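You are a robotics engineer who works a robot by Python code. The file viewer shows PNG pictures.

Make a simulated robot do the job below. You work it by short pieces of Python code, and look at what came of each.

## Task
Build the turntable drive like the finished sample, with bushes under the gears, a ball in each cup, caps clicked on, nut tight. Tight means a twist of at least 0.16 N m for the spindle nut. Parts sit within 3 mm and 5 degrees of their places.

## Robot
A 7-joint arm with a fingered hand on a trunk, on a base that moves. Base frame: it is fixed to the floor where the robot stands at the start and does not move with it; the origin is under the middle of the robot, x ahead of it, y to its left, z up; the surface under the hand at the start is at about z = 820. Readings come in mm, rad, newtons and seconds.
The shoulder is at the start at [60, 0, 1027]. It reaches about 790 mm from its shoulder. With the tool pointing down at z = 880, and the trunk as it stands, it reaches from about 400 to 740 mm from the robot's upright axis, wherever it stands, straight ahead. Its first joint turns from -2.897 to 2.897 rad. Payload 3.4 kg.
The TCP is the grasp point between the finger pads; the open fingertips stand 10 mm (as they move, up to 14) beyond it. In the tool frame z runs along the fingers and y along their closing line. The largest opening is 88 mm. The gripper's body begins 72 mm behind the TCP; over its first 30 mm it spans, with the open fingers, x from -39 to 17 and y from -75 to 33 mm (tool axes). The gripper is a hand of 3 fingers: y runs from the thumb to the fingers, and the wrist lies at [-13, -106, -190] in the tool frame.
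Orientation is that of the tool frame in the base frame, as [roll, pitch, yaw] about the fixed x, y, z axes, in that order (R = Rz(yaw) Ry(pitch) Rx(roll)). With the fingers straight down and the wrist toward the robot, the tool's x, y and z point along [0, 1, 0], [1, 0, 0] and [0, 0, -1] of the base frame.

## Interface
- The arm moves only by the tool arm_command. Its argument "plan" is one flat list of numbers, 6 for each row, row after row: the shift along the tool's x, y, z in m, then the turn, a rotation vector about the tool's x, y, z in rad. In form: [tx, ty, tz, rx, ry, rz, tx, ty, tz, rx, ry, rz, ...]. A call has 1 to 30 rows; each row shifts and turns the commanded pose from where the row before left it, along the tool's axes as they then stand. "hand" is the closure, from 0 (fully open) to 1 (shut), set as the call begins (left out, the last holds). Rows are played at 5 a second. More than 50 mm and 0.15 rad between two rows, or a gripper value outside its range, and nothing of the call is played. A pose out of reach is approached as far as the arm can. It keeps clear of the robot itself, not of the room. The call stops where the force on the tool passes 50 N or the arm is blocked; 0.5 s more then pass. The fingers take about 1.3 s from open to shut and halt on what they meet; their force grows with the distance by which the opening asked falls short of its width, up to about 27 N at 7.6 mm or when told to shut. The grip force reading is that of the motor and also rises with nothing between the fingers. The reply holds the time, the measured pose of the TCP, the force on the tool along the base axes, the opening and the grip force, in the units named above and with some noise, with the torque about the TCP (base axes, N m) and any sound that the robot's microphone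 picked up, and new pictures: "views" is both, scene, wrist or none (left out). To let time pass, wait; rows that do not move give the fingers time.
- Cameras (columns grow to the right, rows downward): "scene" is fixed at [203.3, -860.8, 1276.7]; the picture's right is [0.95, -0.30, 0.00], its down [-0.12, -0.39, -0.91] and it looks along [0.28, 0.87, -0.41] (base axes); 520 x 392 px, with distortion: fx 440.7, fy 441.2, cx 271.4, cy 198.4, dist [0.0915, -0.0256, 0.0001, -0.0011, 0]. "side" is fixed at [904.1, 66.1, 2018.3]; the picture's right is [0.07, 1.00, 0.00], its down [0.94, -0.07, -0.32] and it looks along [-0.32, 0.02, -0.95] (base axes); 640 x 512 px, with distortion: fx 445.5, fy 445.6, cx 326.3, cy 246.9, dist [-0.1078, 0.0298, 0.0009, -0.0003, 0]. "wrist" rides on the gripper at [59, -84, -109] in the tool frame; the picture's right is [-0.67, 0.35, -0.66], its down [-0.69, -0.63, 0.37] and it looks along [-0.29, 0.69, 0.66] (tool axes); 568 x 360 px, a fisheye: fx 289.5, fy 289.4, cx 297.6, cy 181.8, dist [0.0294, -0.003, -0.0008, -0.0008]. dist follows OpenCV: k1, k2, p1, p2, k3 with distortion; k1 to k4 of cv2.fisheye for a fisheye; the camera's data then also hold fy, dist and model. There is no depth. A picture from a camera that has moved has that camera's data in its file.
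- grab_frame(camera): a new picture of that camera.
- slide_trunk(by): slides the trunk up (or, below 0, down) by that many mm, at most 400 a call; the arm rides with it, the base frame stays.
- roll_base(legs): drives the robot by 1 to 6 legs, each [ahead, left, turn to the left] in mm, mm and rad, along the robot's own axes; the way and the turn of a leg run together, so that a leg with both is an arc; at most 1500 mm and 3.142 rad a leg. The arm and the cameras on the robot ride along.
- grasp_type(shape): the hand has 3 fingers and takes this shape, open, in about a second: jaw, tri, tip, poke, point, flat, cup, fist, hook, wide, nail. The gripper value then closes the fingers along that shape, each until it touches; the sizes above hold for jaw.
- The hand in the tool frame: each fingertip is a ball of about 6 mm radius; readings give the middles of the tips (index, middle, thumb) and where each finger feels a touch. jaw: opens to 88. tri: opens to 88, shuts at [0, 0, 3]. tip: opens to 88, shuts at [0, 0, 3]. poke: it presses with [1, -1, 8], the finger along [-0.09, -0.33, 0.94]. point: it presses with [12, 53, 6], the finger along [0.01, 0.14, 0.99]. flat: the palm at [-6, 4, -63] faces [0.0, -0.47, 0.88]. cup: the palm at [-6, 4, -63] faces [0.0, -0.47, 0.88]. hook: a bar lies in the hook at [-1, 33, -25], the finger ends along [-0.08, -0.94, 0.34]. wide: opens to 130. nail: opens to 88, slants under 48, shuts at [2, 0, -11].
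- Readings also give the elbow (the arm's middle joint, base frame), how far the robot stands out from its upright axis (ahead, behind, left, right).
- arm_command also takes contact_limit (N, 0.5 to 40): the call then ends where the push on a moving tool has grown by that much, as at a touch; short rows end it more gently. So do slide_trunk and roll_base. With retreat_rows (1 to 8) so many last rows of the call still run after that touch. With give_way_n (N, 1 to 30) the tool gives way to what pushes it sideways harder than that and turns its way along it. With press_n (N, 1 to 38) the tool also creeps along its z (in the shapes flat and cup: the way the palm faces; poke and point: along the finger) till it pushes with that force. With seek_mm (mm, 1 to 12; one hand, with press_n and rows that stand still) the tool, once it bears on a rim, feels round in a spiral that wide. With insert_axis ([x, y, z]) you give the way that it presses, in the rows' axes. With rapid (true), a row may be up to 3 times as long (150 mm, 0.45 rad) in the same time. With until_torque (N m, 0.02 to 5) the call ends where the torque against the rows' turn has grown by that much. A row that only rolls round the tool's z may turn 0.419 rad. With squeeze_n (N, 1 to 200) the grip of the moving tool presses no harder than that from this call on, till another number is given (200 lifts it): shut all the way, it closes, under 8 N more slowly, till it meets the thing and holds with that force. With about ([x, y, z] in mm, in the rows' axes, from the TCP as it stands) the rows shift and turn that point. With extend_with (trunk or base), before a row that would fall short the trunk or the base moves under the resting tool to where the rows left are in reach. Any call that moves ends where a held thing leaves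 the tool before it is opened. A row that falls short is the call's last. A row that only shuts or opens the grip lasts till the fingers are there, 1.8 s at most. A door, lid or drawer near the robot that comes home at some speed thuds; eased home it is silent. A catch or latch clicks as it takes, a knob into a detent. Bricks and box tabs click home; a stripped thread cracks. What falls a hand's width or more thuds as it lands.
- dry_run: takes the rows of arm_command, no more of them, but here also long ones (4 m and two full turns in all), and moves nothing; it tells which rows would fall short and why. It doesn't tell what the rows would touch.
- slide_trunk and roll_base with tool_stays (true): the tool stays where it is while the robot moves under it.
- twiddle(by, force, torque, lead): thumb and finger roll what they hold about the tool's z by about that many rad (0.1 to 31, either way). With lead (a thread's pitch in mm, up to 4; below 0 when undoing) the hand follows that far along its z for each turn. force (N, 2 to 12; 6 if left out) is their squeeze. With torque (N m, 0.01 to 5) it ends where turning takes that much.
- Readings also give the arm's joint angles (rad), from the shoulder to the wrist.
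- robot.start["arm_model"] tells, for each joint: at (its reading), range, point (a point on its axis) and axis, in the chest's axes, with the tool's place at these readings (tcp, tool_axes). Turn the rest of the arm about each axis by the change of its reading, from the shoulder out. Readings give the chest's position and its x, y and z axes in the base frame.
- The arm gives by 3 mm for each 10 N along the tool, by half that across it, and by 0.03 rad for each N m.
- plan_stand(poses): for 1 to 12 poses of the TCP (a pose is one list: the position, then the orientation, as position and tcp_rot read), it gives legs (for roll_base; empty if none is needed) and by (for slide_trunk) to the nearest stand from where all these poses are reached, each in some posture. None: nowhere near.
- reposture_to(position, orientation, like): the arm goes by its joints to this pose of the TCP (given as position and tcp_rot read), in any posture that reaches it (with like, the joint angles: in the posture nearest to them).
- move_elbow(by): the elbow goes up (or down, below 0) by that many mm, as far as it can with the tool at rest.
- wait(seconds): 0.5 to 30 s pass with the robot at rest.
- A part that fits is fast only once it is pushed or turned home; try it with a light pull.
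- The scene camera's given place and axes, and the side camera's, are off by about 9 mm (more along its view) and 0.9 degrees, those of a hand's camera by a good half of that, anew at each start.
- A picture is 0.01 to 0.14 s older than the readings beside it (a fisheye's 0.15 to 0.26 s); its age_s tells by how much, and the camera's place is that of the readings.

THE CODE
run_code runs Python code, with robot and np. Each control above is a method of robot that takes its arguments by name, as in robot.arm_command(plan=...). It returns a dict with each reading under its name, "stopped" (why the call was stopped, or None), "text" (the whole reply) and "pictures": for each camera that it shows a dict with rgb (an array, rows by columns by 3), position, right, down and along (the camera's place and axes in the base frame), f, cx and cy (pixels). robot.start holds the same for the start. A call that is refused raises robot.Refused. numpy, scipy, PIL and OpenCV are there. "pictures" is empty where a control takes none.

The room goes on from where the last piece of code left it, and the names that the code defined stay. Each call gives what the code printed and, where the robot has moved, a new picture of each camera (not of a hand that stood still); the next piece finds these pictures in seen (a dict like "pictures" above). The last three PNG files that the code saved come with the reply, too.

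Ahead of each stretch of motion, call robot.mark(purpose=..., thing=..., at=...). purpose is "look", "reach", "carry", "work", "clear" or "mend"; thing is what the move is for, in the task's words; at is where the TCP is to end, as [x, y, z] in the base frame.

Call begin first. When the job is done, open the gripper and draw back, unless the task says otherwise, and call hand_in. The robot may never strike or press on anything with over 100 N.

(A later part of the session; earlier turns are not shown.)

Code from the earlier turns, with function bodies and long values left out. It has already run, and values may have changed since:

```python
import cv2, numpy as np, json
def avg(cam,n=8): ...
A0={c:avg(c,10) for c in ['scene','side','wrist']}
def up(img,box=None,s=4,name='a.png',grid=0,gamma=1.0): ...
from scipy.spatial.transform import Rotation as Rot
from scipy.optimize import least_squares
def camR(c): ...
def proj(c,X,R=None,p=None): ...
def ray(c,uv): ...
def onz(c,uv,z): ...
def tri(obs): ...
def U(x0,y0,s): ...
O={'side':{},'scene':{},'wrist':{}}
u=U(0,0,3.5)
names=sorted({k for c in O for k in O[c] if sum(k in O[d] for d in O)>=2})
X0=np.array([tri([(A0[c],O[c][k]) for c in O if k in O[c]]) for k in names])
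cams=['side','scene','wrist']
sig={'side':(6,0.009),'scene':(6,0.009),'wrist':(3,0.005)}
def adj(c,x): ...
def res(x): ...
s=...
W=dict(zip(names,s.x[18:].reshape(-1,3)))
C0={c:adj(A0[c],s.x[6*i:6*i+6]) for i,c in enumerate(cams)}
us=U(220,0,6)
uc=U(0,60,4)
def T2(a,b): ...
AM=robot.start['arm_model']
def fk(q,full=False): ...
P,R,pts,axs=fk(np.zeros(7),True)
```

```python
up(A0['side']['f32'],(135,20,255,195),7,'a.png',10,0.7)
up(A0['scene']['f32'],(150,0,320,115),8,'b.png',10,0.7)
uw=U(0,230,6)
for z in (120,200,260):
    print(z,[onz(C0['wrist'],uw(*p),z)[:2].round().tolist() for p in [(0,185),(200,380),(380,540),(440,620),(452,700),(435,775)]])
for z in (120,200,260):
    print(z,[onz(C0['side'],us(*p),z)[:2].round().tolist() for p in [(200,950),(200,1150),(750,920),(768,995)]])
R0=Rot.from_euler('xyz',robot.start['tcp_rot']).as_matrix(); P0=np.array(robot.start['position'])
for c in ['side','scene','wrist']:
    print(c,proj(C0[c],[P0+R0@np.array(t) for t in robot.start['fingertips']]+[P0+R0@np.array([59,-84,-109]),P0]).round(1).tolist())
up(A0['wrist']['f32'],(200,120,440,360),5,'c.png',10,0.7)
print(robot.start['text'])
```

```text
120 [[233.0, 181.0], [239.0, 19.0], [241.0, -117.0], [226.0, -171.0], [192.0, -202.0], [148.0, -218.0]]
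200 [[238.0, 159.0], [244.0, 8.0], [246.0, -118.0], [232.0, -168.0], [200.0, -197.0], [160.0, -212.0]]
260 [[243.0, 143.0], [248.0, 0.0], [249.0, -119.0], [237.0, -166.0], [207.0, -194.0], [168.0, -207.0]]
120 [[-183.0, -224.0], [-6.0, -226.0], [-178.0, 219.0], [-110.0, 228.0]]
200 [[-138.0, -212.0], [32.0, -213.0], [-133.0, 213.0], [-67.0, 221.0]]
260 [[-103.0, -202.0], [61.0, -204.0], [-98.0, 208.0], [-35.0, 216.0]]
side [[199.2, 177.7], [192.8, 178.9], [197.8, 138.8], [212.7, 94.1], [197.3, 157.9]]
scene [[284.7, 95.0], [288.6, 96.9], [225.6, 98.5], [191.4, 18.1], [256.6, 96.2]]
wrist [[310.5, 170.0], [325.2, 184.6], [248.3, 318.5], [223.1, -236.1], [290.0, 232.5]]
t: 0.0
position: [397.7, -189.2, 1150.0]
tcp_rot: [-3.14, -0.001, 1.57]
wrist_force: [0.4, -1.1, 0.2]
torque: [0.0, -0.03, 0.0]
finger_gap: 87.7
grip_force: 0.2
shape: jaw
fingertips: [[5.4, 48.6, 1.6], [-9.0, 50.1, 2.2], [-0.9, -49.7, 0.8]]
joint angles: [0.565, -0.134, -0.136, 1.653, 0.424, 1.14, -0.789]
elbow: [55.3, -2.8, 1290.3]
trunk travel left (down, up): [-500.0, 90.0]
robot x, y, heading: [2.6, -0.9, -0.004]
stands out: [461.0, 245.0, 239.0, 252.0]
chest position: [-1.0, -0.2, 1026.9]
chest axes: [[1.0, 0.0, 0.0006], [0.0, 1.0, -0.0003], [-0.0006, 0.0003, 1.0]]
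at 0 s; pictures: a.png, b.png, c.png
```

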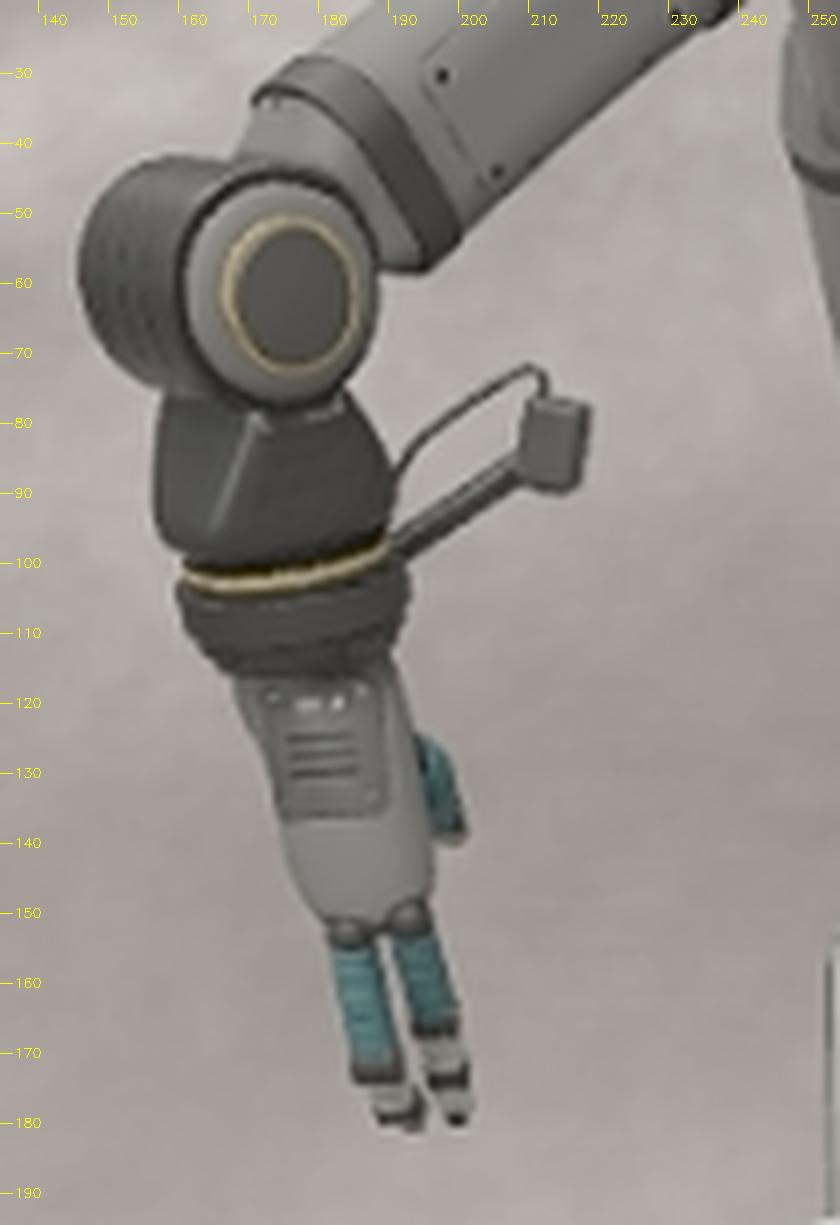

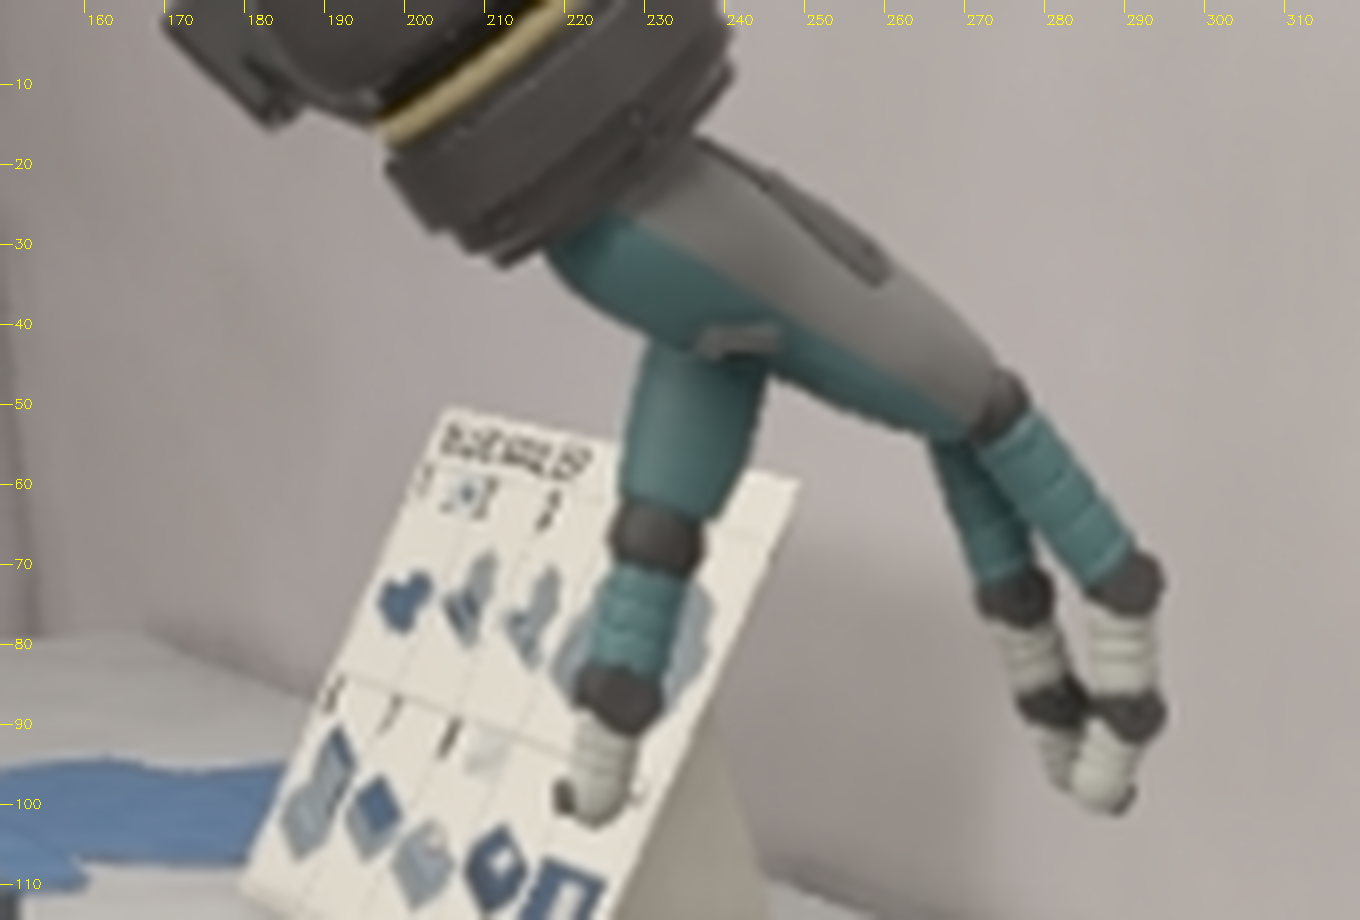

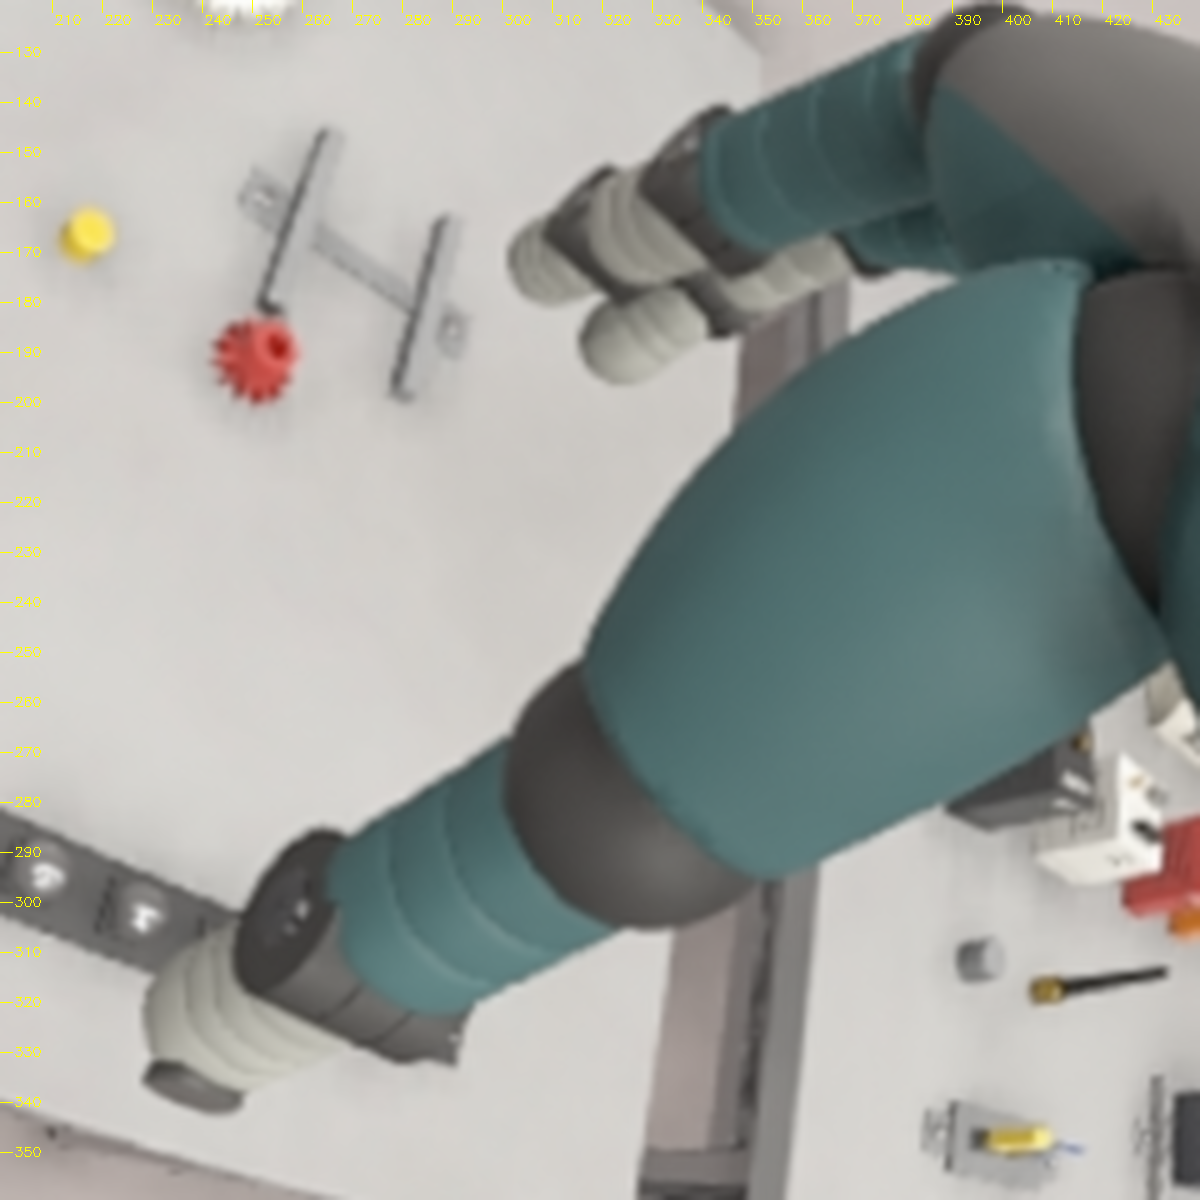

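```python
from scipy.spatial.transform import Slerp
for i in range(4):
    r=robot.grab_frame(camera='wrist'); p=r['pictures']['wrist']; print(p['position'],p['along'],p['age_s'],[k for k in r])
def RY(psi,lean=0,side=0):
    # fingers down; psi = heading of the tool's y (deg); lean: fingers tip toward +y; side: about the tool's y
    B=np.array([[0,1,0],[1,0,0],[0,0,-1.]]).T
    return Rot.from_euler('z',psi,degrees=True).as_matrix()@B@Rot.from_euler('x',-lean,degrees=True).as_matrix()@Rot.from_euler('y',side,degrees=True).as_matrix()
class S: pass
S.last=robot.start; S.log=[]
def pose(r=None):
    r=r or S.last
    return np.array(r['position'],float),Rot.from_euler('xyz',r['tcp_rot']).as_matrix()
def yaw_of(R): return np.degrees(np.arctan2(R[1,1],R[0,1]))
def brief(r):
    P,R=pose(r)
    print('t',r['t'],'P',P,'yaw %.1f'%yaw_of(R),'z',R[:,2].round(3).tolist(),'F',r['wrist_force'],'T',r['torque'],'gap',r['finger_gap'],'grip',r['grip_force'],'stop:',r['stopped'])
def do(fn,show=False,**k):
    r=getattr(robot,fn)(**k)
    if 'position' in r: S.last=r; S.log.append((fn,r))
    if show: print(r['text'])
    elif 'position' in r:
        brief(r)
        ex=[l for l in r['text'].split('\n') if l.split(':')[0] not in ('t','position','tcp_rot','wrist_force','torque','finger_gap','grip_force','shape','fingertips','joint angles','elbow','trunk travel left (down, up)','robot x, y, heading','stands out','chest position','chest axes')]
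        if ex: print('   ',' | '.join(ex))
    return r
def rounded(pts,rad):
    pts=[np.array(p,float) for p in pts]; out=[pts[0]]
    for i in range(1,len(pts)-1):
        a,b,c=pts[i-1:i+2]; la=np.linalg.norm(b-a); lc=np.linalg.norm(c-b)
        da=min(rad,la*(1 if i==1 else .5)); dc=min(rad,lc*(1 if i==len(pts)-2 else .5))
        p0=b+(a-b)/la*da; p2=b+(c-b)/lc*dc
        for t in np.linspace(0,1,25): out.append((1-t)**2*p0+2*t*(1-t)*b+t*t*p2)
    out.append(pts[-1]); out=np.array(out)
    d=np.r_[0,np.cumsum(np.linalg.norm(np.diff(out,axis=0),axis=1))]
    keep=np.r_[True,np.diff(d)>1e-6]; out=out[keep]; d=d[keep]
    return out,d
def path(pts,R1,step=42,acc=14,rad=60,rot=(0.0,1.0),start=None,rstep=0.13,Rvia=None):
    P0,R0=start or pose()
    cv,d=rounded([P0]+list(pts),rad); L=d[-1]
    Rs=[R0]+([Rvia] if Rvia is not None else [])+[R1]
    angs=[Rot.from_matrix(Rs[i].T@Rs[i+1]).magnitude()+1e-9 for i in range(len(Rs)-1)]
    ang=sum(angs); sl=Slerp(np.r_[0,np.cumsum(angs)]/ang,Rot.from_matrix(np.array(Rs)))
    u=np.linspace(0,1,600)
    w=np.clip((u-rot[0])/(rot[1]-rot[0]),0,1); w=0.5*w+0.5*(3*w*w-2*w**3)
    cost=np.r_[0,np.cumsum(np.maximum(np.diff(u)*L,np.diff(w)*ang/rstep*step))]+u*1e-6
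    tot=cost[-1]
    for n in range(1,200):
        v=np.minimum(np.minimum(acc*(np.arange(n)+0.8),acc*(n-np.arange(n)-0.4)),step)
        if v.sum()>=tot: break
    c=np.cumsum(v)/v.sum()*tot; uu=np.interp(c,cost,u); ww=np.clip(np.interp(uu,u,w),0,1)
    Ps=np.stack([np.interp(uu*L,d,cv[:,j]) for j in range(3)],1)
    return [(p,R) for p,R in zip(Ps,sl(ww).as_matrix())]
def rows(poses,start=None):
    P,R=start or pose(); out=[]
    for p,Rn in poses:
        out+=list(R.T@(p-P)/1000)+list(Rot.from_matrix(R.T@Rn).as_rotvec()); P,R=p,Rn
    return [float(x) for x in out]
def go(pts,R1,pk={},still=0,**k):
    ps=path(pts,R1,**pk); ps+= [ps[-1]]*still
    assert len(ps)<=30,len(ps)
    return do('arm_command',plan=rows(ps),**k)
def dry(pts,R1,pk={}):
    ps=path(pts,R1,**pk); r=robot.dry_run(plan=rows(ps[:30])); print(len(ps),r['text']); return r
def mark(purpose,thing,at): robot.mark(purpose=purpose,thing=thing,at=[float(x) for x in at])
b=W['B1']
dry([[b[0],b[1],940],[b[0],b[1],880]],RY(20))
print(np.array([p for p,R in path([[b[0],b[1],940],[b[0],b[1],880]],RY(20))]))
```

```text
[ 311.6 -132.  1258.5] [ 0.69 -0.28 -0.66] 0.185 ['stopped', 'text', 'taken', 'pictures']
[ 311.6 -132.  1258.5] [ 0.69 -0.28 -0.66] 0.185 ['stopped', 'text', 'taken', 'pictures']
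[ 311.6 -132.  1258.5] [ 0.69 -0.28 -0.66] 0.185 ['stopped', 'text', 'taken', 'pictures']
[ 311.6 -132.  1258.5] [ 0.69 -0.28 -0.66] 0.185 ['stopped', 'text', 'taken', 'pictures']
10 every row is in reach
fingertips at the last pose, as now bent (base frame): [[580.0, -131.0, 878.0], [585.0, -144.0, 877.0], [488.0, -170.0, 879.0]]
[[ 403.74 -187.54 1140.75]
 [ 417.34 -183.79 1119.93]
 [ 438.49 -177.96 1087.54]
 [ 461.15 -171.72 1052.84]
 [ 483.81 -165.48 1018.14]
 [ 506.35 -159.27  983.36]
 [ 524.05 -154.4   945.78]
 [ 532.62 -152.03  910.62]
 [ 534.67 -151.47  888.38]
 [ 534.84 -151.42  880.  ]]
at 0 s; pictures: scene, wrist, side
```

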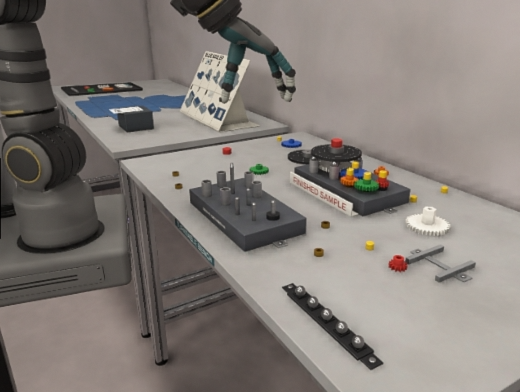

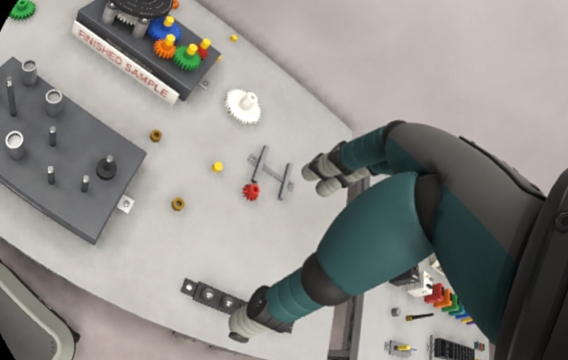

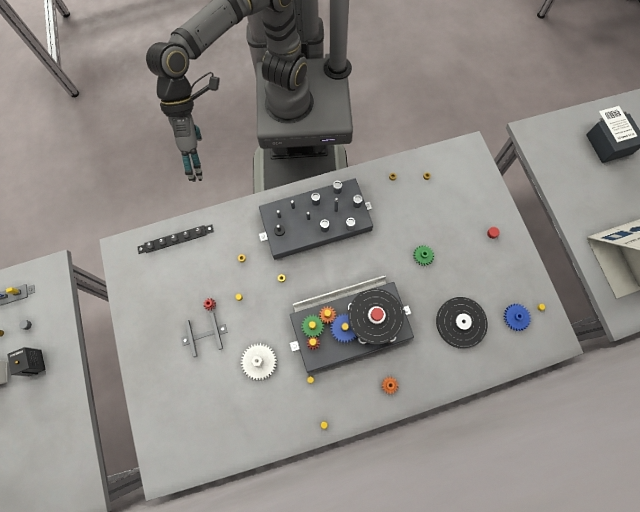

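```python
mark('reach','bush for the green gear',[b[0],b[1],830])
r=go([[b[0],b[1],940],[b[0],b[1],875]],RY(35),hand=0.52,still=1,views='wrist')
print(r['text'])
VIEWS=[]
def snap(n=3):
    q=avg('wrist',n); q['pose']=pose(); q['tips']=np.array(S.last['fingertips']); VIEWS.append(q); return q
q=snap()
P,R=pose(); print(R.T@(q['position']-P), R.T@camR(q))
P_,R_=pose(robot.start); print(R_.T@(A0['wrist']['position']-P_), R_.T@camR(A0['wrist']))
up(q['f32'],(0,0,400,360),3.5,'a.png',20,0.9)
```

```text
t 2.8 P [ 536.1 -152.2  874.5] yaw 35.1 z [0.002, -0.001, -1.0] F [0.0, 0.8, -0.2] T [0.02, 0.01, 0.01] gap 42.0 grip 0.2 stop: None
    joints allow a turn about the tool's z of: [3.142, -1.222]
t: 2.8
position: [536.1, -152.2, 874.5]
tcp_rot: [3.141, 0.002, 2.184]
wrist_force: [0.0, 0.8, -0.2]
torque: [0.02, 0.01, 0.01]
finger_gap: 42.0
grip_force: 0.2
shape: jaw
fingertips: [[4.3, 27.1, 3.4], [-9.6, 27.0, 2.7], [0.5, -28.1, 1.8]]
joint angles: [0.552, 0.634, 0.051, 1.555, 0.791, 0.817, -1.646]
elbow: [218.4, -96.9, 1215.5]
joints allow a turn about the tool's z of: [3.142, -1.222]
trunk travel left (down, up): [-500.0, 90.0]
robot x, y, heading: [2.6, -0.9, -0.004]
stands out: [591.0, 245.0, 239.0, 279.0]
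chest position: [-0.5, -0.3, 1026.9]
chest axes: [[1.0, 0.0, 0.0001], [0.0, 1.0, -0.0001], [-0.0001, 0.0001, 1.0]]
[  60.12  -85.5  -109.07] [[-0.67 -0.68 -0.29]
 [ 0.35 -0.63  0.69]
 [-0.65  0.37  0.66]]
[  57.24  -86.32 -108.31] [[-0.67 -0.69 -0.29]
 [ 0.35 -0.63  0.7 ]
 [-0.66  0.37  0.66]]
at 3 s; pictures: scene, wrist, side, a.png
```

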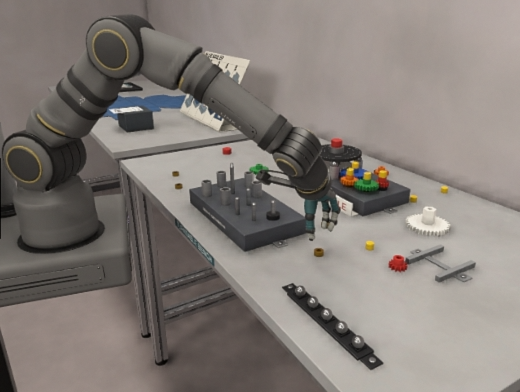

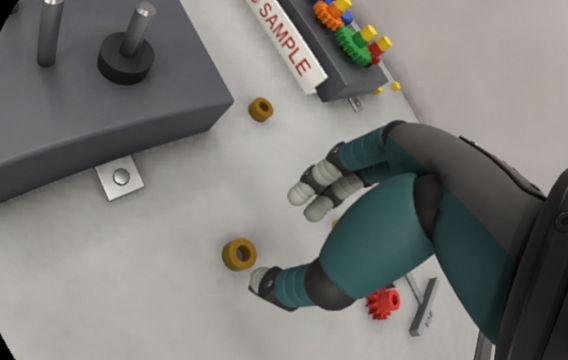

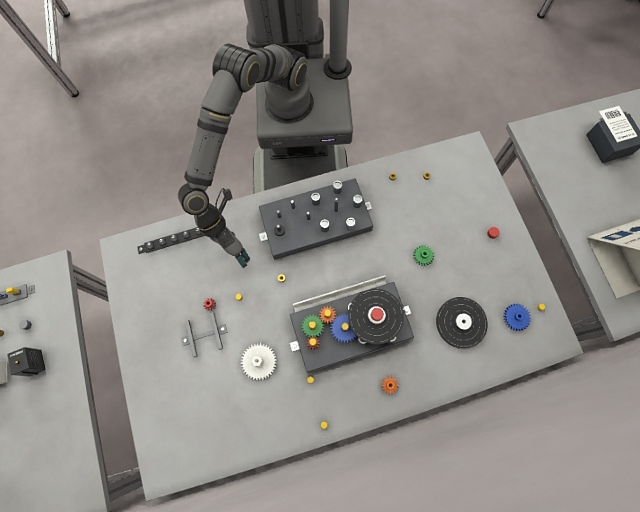

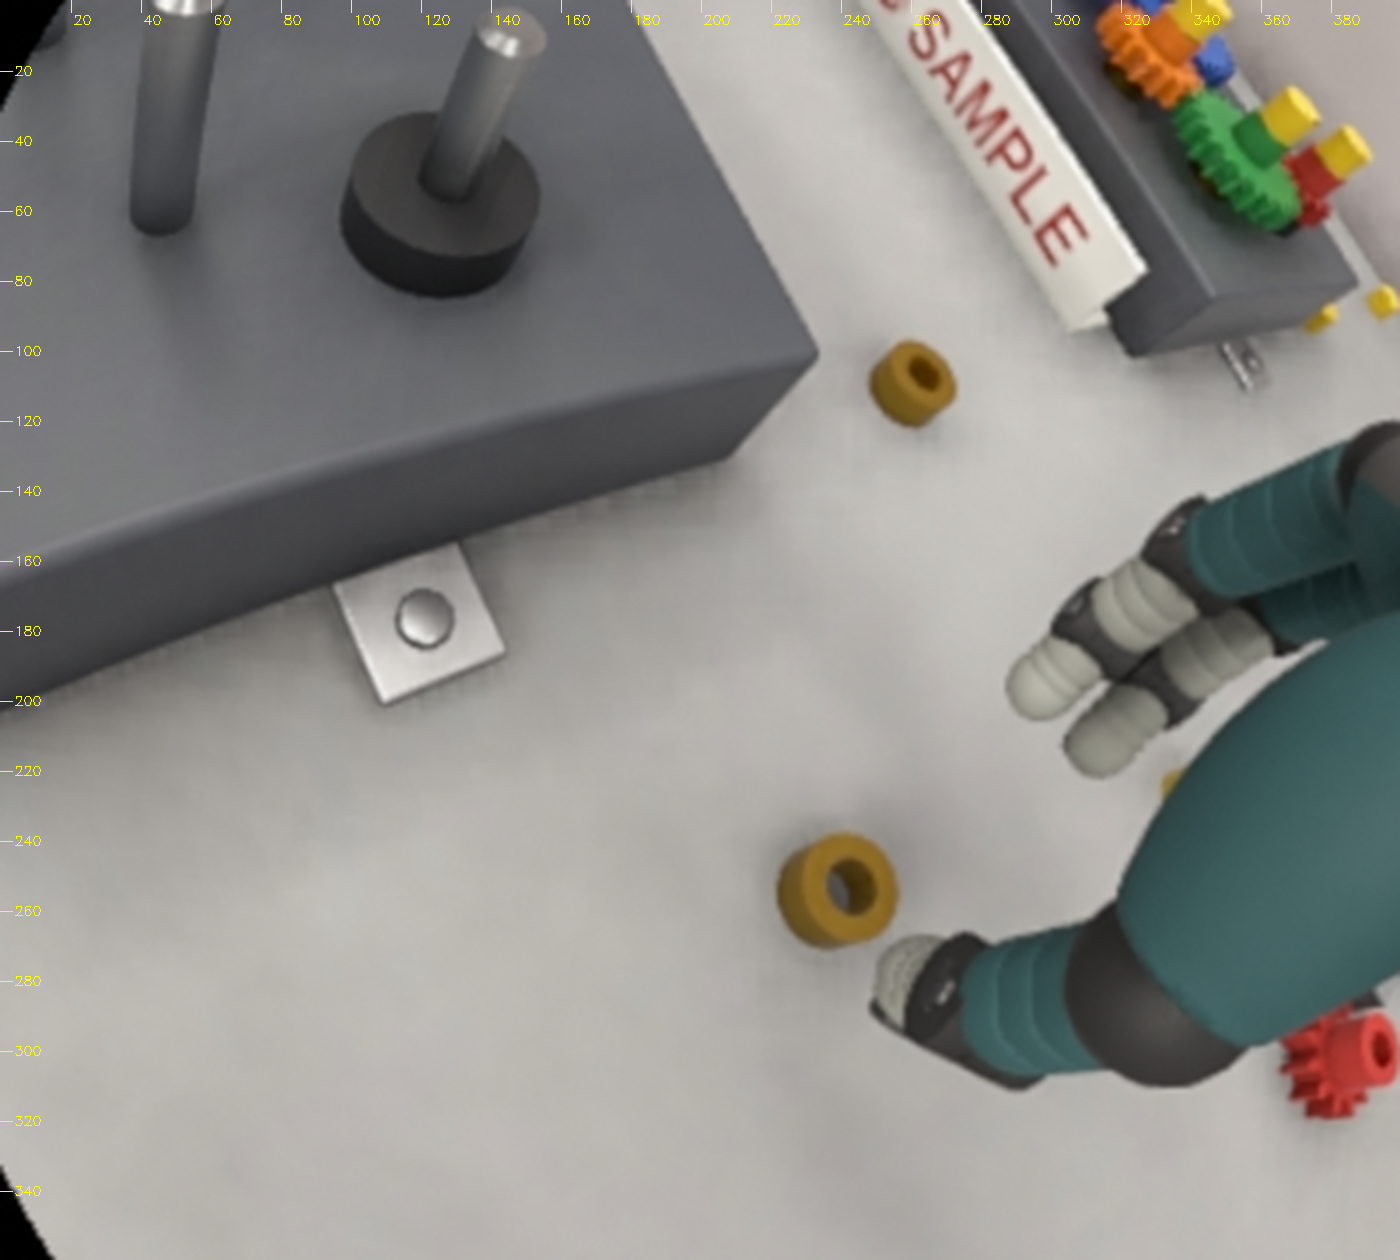

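```python
def fkw(r):
    P,R=fk(r['joint angles']); C=np.array(r['chest axes']).T
    return C@P+np.array(r['chest position']),C@R
for r,c in [(robot.start,A0['wrist']),(S.last,q)]:
    Pf,Rf=fkw(r); P,R=pose(r)
    print('meas',P,'fk',Pf,'cam in fk tool',Rf.T@(c['position']-Pf),'drot',np.degrees(Rot.from_matrix(R.T@Rf).as_rotvec()),'camrot',np.degrees(Rot.from_matrix(Rf.T@camR(c)).as_rotvec()),np.degrees(Rot.from_matrix(R.T@camR(c)).as_rotvec()))
up(q['f32'],(205,160,345,320),9,'a.png',10,0.9)
up(q['f32'],(20,0,180,100),9,'b.png',10,0.7)
up(q['f32'],(190,0,410,140),7,'c.png',10,0.8)
```

```text
meas [ 397.7 -189.2 1150. ] fk [ 397.27 -190.15 1149.79] cam in fk tool [  58.37  -85.7  -108.57] drot [-0.04 -0.   -0.12] camrot [-41.7   46.85 130.75] [-41.65  46.92 130.64]
meas [ 536.1 -152.2  874.5] fk [ 535.73 -152.67  874.77] cam in fk tool [  60.43  -85.01 -108.67] drot [0.02 0.1  0.04] camrot [-41.61  46.81 130.86] [-41.51  46.83 130.95]
at 3 s; pictures: a.png, b.png, c.png
```

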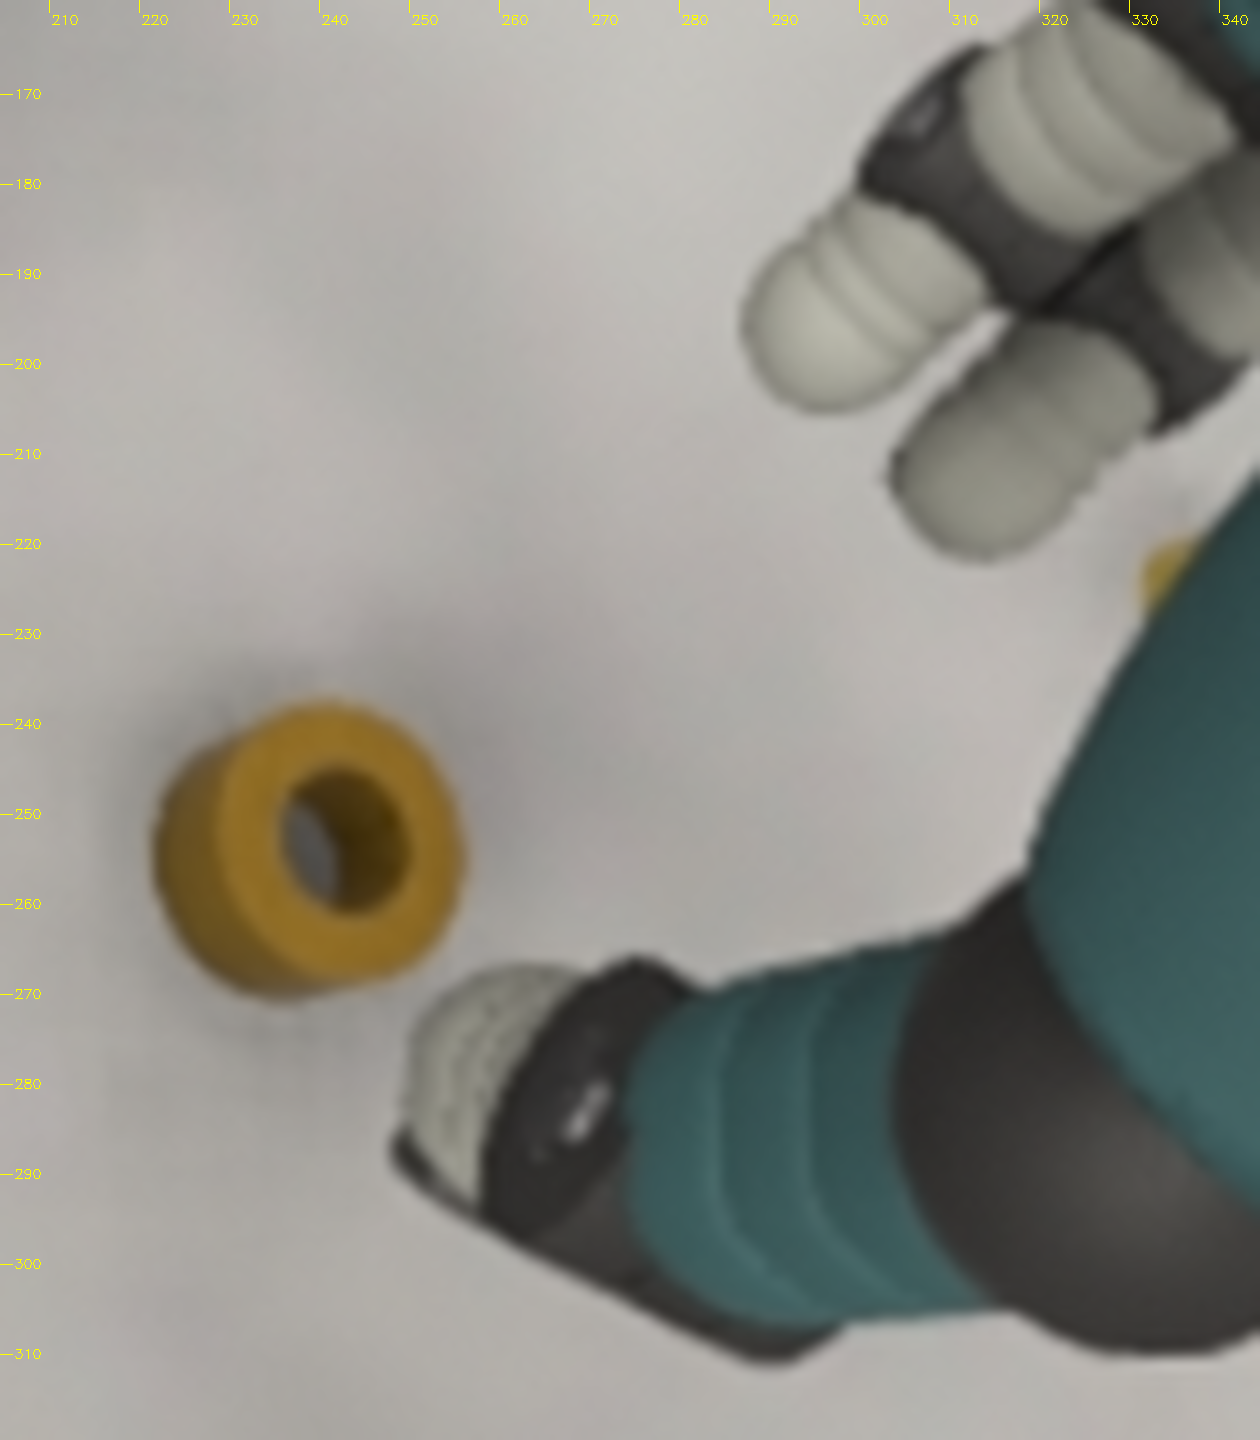

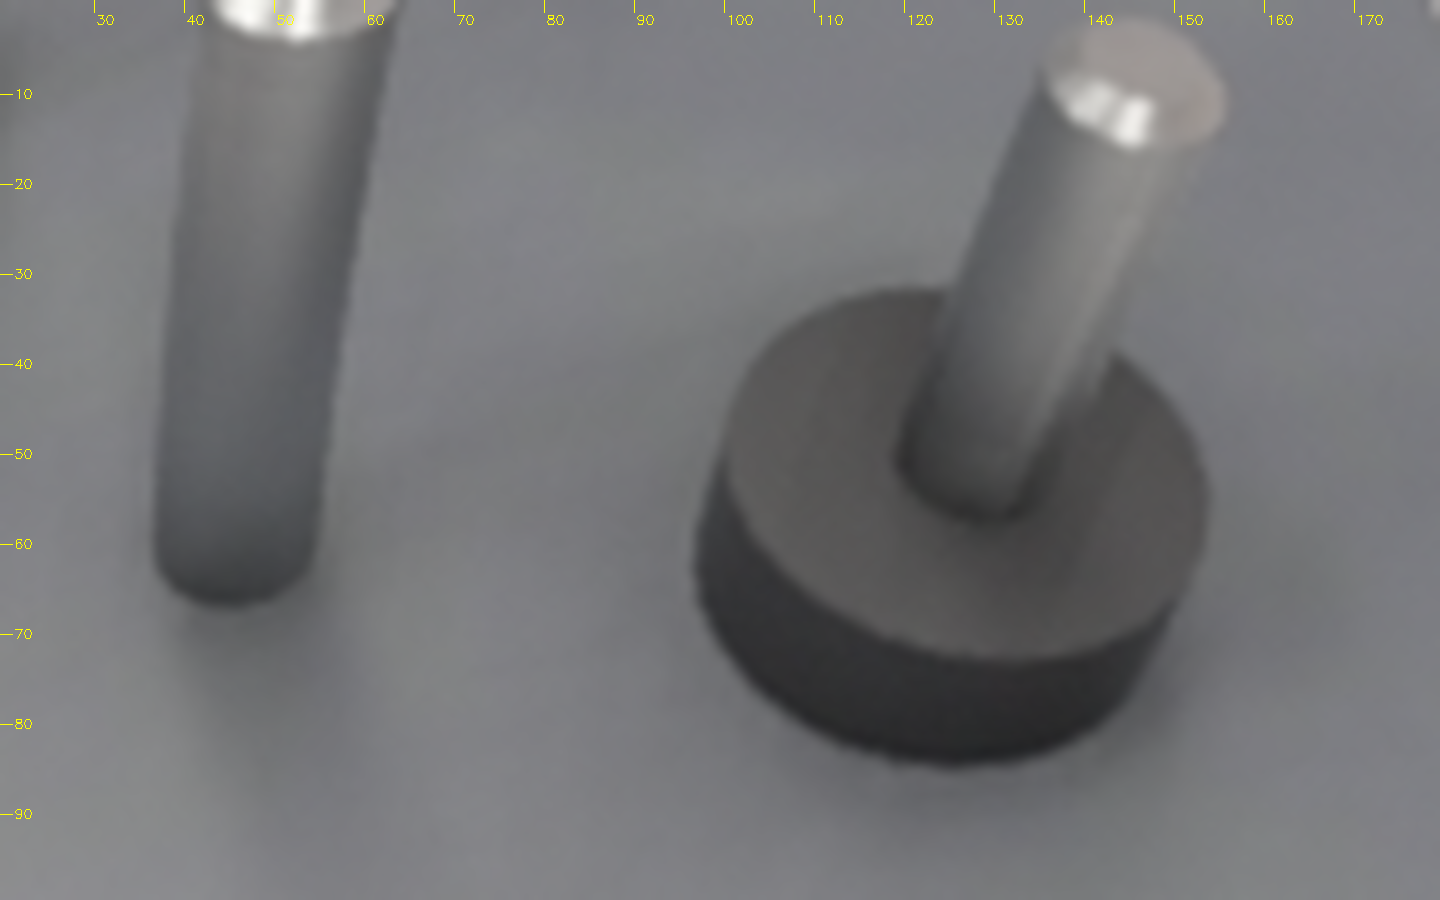

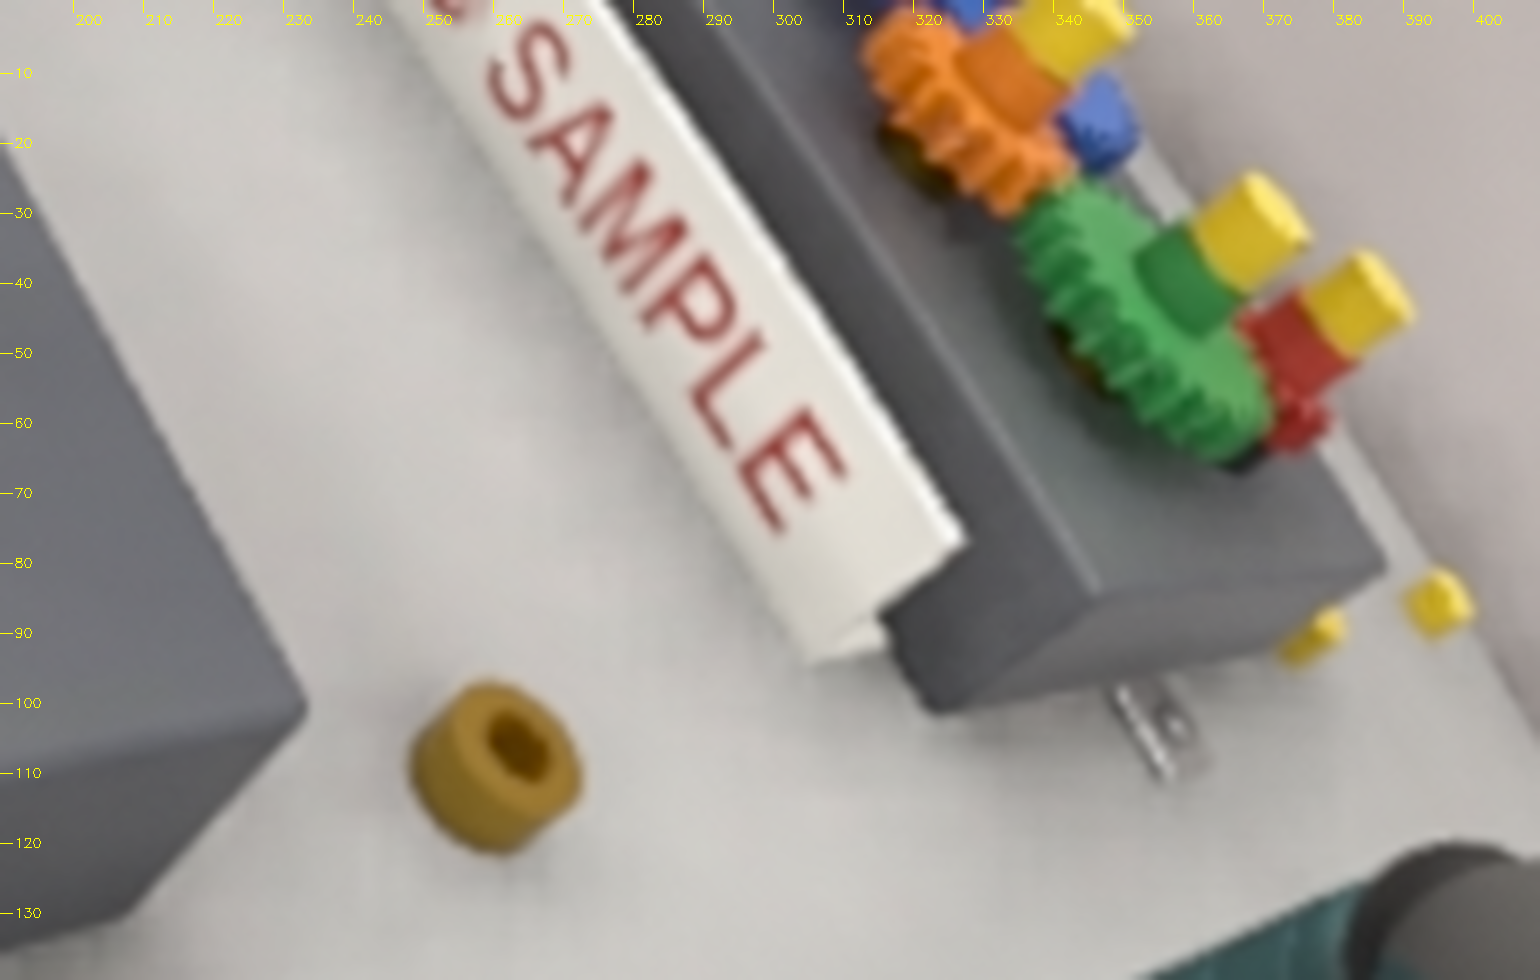

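```python
v0=dict(A0['wrist']); v0['pose']=pose(robot.start); v0['tips']=np.array(robot.start['fingertips']); v0['obs']=dict(O['wrist']); v0['fk']=fkw(robot.start)
u=U(200,120,5); v0['tobs']={0:u(556,257),1:u(627,338)}
v1=VIEWS[0]; v1['fk']=fkw(S.last); VIEWS=[v0,v1]
o={}
u=U(205,160,9); o['B1']=u(346,840); v1['tobs']={0:u(828,326),1:u(980,472),2:u(524,1080)}
u=U(20,0,9); o['pr']=u(1139,62)
u=U(190,0,7); o.update(B2=u(519,747),FR=u(311,706),FRb=u(128,917),sNR=u(1100,594),sFR=u(1388,565),kg=u(1281,207),kr=u(1388,286),sscr=u(1174,718),K3=u(1450,595))
u=U(0,0,3.5); o.update(scr=u(425,618),Gr=u(1381,1049))
v1['obs']=o
Mp0=np.array([59,-84,-109.]); MR0=Rot.from_rotvec(np.radians([-41.62,46.85,130.8])).as_matrix()
def mkcam(c,P,R,Mp,MR):
    q=dict(c); q['position']=P+R@Mp; q['right'],q['down'],q['along']=(R@MR).T; return q
def rv(x): return Rot.from_rotvec(x).as_matrix()
def BA(verbose=True):
    global W,C0,MP,MRR
    VV=[v for v in VIEWS if v.get('obs')]
    cnt={}
    for d in [O['side'],O['scene']]+[v['obs'] for v in VV]:
        for k in d: cnt[k]=cnt.get(k,0)+1
    nm=[k for k in cnt if cnt[k]>=2]; ix={k:i for i,k in enumerate(nm)}
    for k in nm:
        if k not in W: W[k]=tri([(C0[c],O[c][k]) for c in ['side','scene'] if k in O[c]]+[(v.get('cam',v),v['obs'][k]) for v in VV if k in v['obs']])
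    n0=18+6*len(VV)
    def un(x):
        Mp=Mp0+x[12:15]; MR=rv(x[15:18])@MR0; cs={}; Ts=[]
        for i,c in enumerate(['side','scene']): cs[c]=adj(A0[c],x[6*i:6*i+6])
        for i,v in enumerate(VV):
            d=x[18+6*i:24+6*i]; Rc=camR(v)@MR0.T; Pc=v['position']-Rc@Mp0
            Ts.append((Pc+d[:3],rv(d[3:])@Rc))
        return cs,Mp,MR,Ts,x[n0:].reshape(-1,3)
    def res(x):
        cs,Mp,MR,Ts,X=un(x); r=[x[0:3]/6,x[3:6]/.009,x[6:9]/6,x[9:12]/.009,x[12:15]/3,x[15:18]/.006]
        for c in cs:
            ks=[k for k in O[c] if k in ix]; r.append(((proj(cs[c],X[[ix[k] for k in ks]])-np.array([O[c][k] for k in ks]))/.25).ravel())
        for i,(v,(P,R)) in enumerate(zip(VV,Ts)):
            d=x[18+6*i:24+6*i]; r+=[d[:3]/1.0,d[3:]/.002,(P-v['pose'][0])/1.0]
            c=mkcam(v,P,R,Mp,MR); ks=[k for k in v['obs'] if k in ix]
            r.append(((proj(c,X[[ix[k] for k in ks]])-np.array([v['obs'][k] for k in ks]))/.4).ravel())
            for j,uv in v.get('tobs',{}).items(): r.append((proj(c,P+R@v['tips'][j])[0]-uv)/1.0)
        for grp in (['NR','NL','FL','FR','sNR','sNL','sFR'],['c1','c2','c3','c4','c5'],['B1','B2','B3','B4'],['K1','K2','K3','K4'],['FRb','NRb'],['pg','po','pb','pr'],['kg','ko','kb','kr'],['Gg','Go','Gb','Gr']):
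            z=X[[ix[k] for k in grp],2]; r.append((z-z.mean())/0.2)
        for k,zz,sg in ZP: r.append([(X[ix[k],2]-zz)/sg])
        return np.concatenate(r)
    xs=np.r_[np.tile([1,1,1,.002,.002,.002],3+len(VV)),np.ones(3*len(nm))]
    s=least_squares(res,np.r_[np.zeros(n0),np.array([W[k] for k in nm]).ravel()],loss='soft_l1',x_scale=xs,max_nfev=60)
    cs,MP,MRR,Ts,X=un(s.x); C0.update(cs); W.update({k:X[i] for k,i in ix.items()})
    for v,(P,R) in zip(VV,Ts): v['T']=(P,R); v['cam']=mkcam(v,P,R,MP,MRR)
    if verbose:
        print('cost',s.cost); print(s.x[:n0].reshape(-1,6)*[1,1,1,57.3,57.3,57.3])
        for v in VV:
            print('T-meas',v['T'][0]-v['pose'][0],'T-fk',v['T'][0]-v['fk'][0],{k:np.round(proj(v['cam'],W[k])[0]-uv,1).tolist() for k,uv in v['obs'].items() if k in ix and np.abs(proj(v['cam'],W[k])[0]-uv).max()>0.7},{j:np.round(proj(v['cam'],v['T'][0]+v['T'][1]@v['tips'][j])[0]-uv,1).tolist() for j,uv in v.get('tobs',{}).items()})
ZP=[('FRb',820,2)]
BA()
for k in ['B1','B2','B3','B4','pg','po','pb','pr','ps','FR','FRb','Gr','K1']: print(k,W[k])
```

```text
cost 41.864133511490465
[[-1.9   1.12 -5.13 -0.39 -0.91  0.28]
 [-0.26  0.01  0.25  0.51 -0.31 -0.34]
 [-2.36  0.39  0.83 -0.49  0.02 -0.15]
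 [ 0.68  0.74  0.54  0.12 -0.07 -0.  ]
 [ 1.48  0.02 -0.26 -0.09 -0.03 -0.  ]]
T-meas [-1.39 -0.96  0.01] T-fk [-0.96 -0.01  0.22] {'FL': [-0.1, 0.8], 'NR': [0.4, -0.8], 'sNR': [0.3, 1.2]} {0: [-1.0, 0.2], 1: [-0.3, -1.3]}
T-meas [-0.61  0.05 -0.4 ] T-fk [-0.24  0.52 -0.66] {} {0: [0.5, 0.4], 1: [0.2, -0.2], 2: [0.3, 0.3]}
B1 [ 534.71 -152.93  830.25]
B2 [599.43 -43.68 830.21]
B3 [311.93 295.56 830.22]
B4 [316.18 397.89 830.22]
pg [432.   -39.99 899.53]
po [405.53  -0.52 899.48]
pb [442.2   40.91 899.52]
pr [474.42 -40.79 899.47]
ps [423.3  118.18 937.77]
FR [544.   -61.75 858.48]
FRb [543.98 -62.45 821.08]
Gr [ 659.23 -242.37  842.5 ]
K1 [ 645.21 -161.5   833.23]
at 3 s; pictures: none, as the robot has not moved
```

```python
def est(r=None):
    r=r or S.last; P,R=pose(r); Pf,Rf=fkw(r)
    return (P+Pf)/2,Rot.from_matrix([R,Rf]).mean().as_matrix()
def mv(pts,R1,start=None,still=0,pk={},**k):
    st=start or est(); ps=path(pts,R1,start=st,**pk); ps+=[ps[-1]]*still
    assert len(ps)<=30,len(ps)
    S.aim=ps[-1]
    r=do('arm_command',plan=rows(ps,st),**k)
    print('    aim',ps[-1][0],'est-aim',est()[0]-ps[-1][0])
    return r
def grip(n=10,hand=1.0,nrows=1,**k):
    r=do('arm_command',plan=[0.]*6*nrows,hand=hand,squeeze_n=n,**k); print('    tips',r['fingertips']); return r
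R=RY(35); tgt=np.r_[W['B1'][:2],831]-R@np.array([-2,0,0])
mark('reach','bush for the green gear',tgt)
mv([tgt],R,start=VIEWS[-1]['T'],pk=dict(acc=7))
r=grip(10,views='wrist')
q=snap(); q['fk']=fkw(S.last)
up(q['f32'],(205,160,345,320),8,'a.png',10,0.9)
```

```text
t 4.2 P [ 534.3 -149.4  831.4] yaw 35.1 z [0.0, 0.0, -1.0] F [-0.1, -0.2, -0.9] T [0.0, -0.03, 0.0] gap 42.0 grip 0.0 stop: None
    joints allow a turn about the tool's z of: [3.316, -1.222]
    aim [ 533.56 -151.29  831.  ] est-aim [0.32 0.55 0.65]
t 6.3 P [ 534.2 -149.5  831.5] yaw 35.0 z [0.002, -0.001, -1.0] F [0.2, 0.7, 0.7] T [0.03, 0.01, 0.02] gap 12.2 grip 7.2 stop: None
    mean force: [-0.24, 0.04, 0.29] | touch: [[2.6, 5.7, 2.6], [-8.1, 9.2, 3.3], [-1.5, -9.1, 1.7]] | joints allow a turn about the tool's z of: [3.316, -1.222]
    tips [[5.3, 6.6, 2.8], [-9.4, 13.0, 3.4], [0.7, -13.3, 1.5]]
at 6 s; pictures: scene, wrist, side, a.png
```

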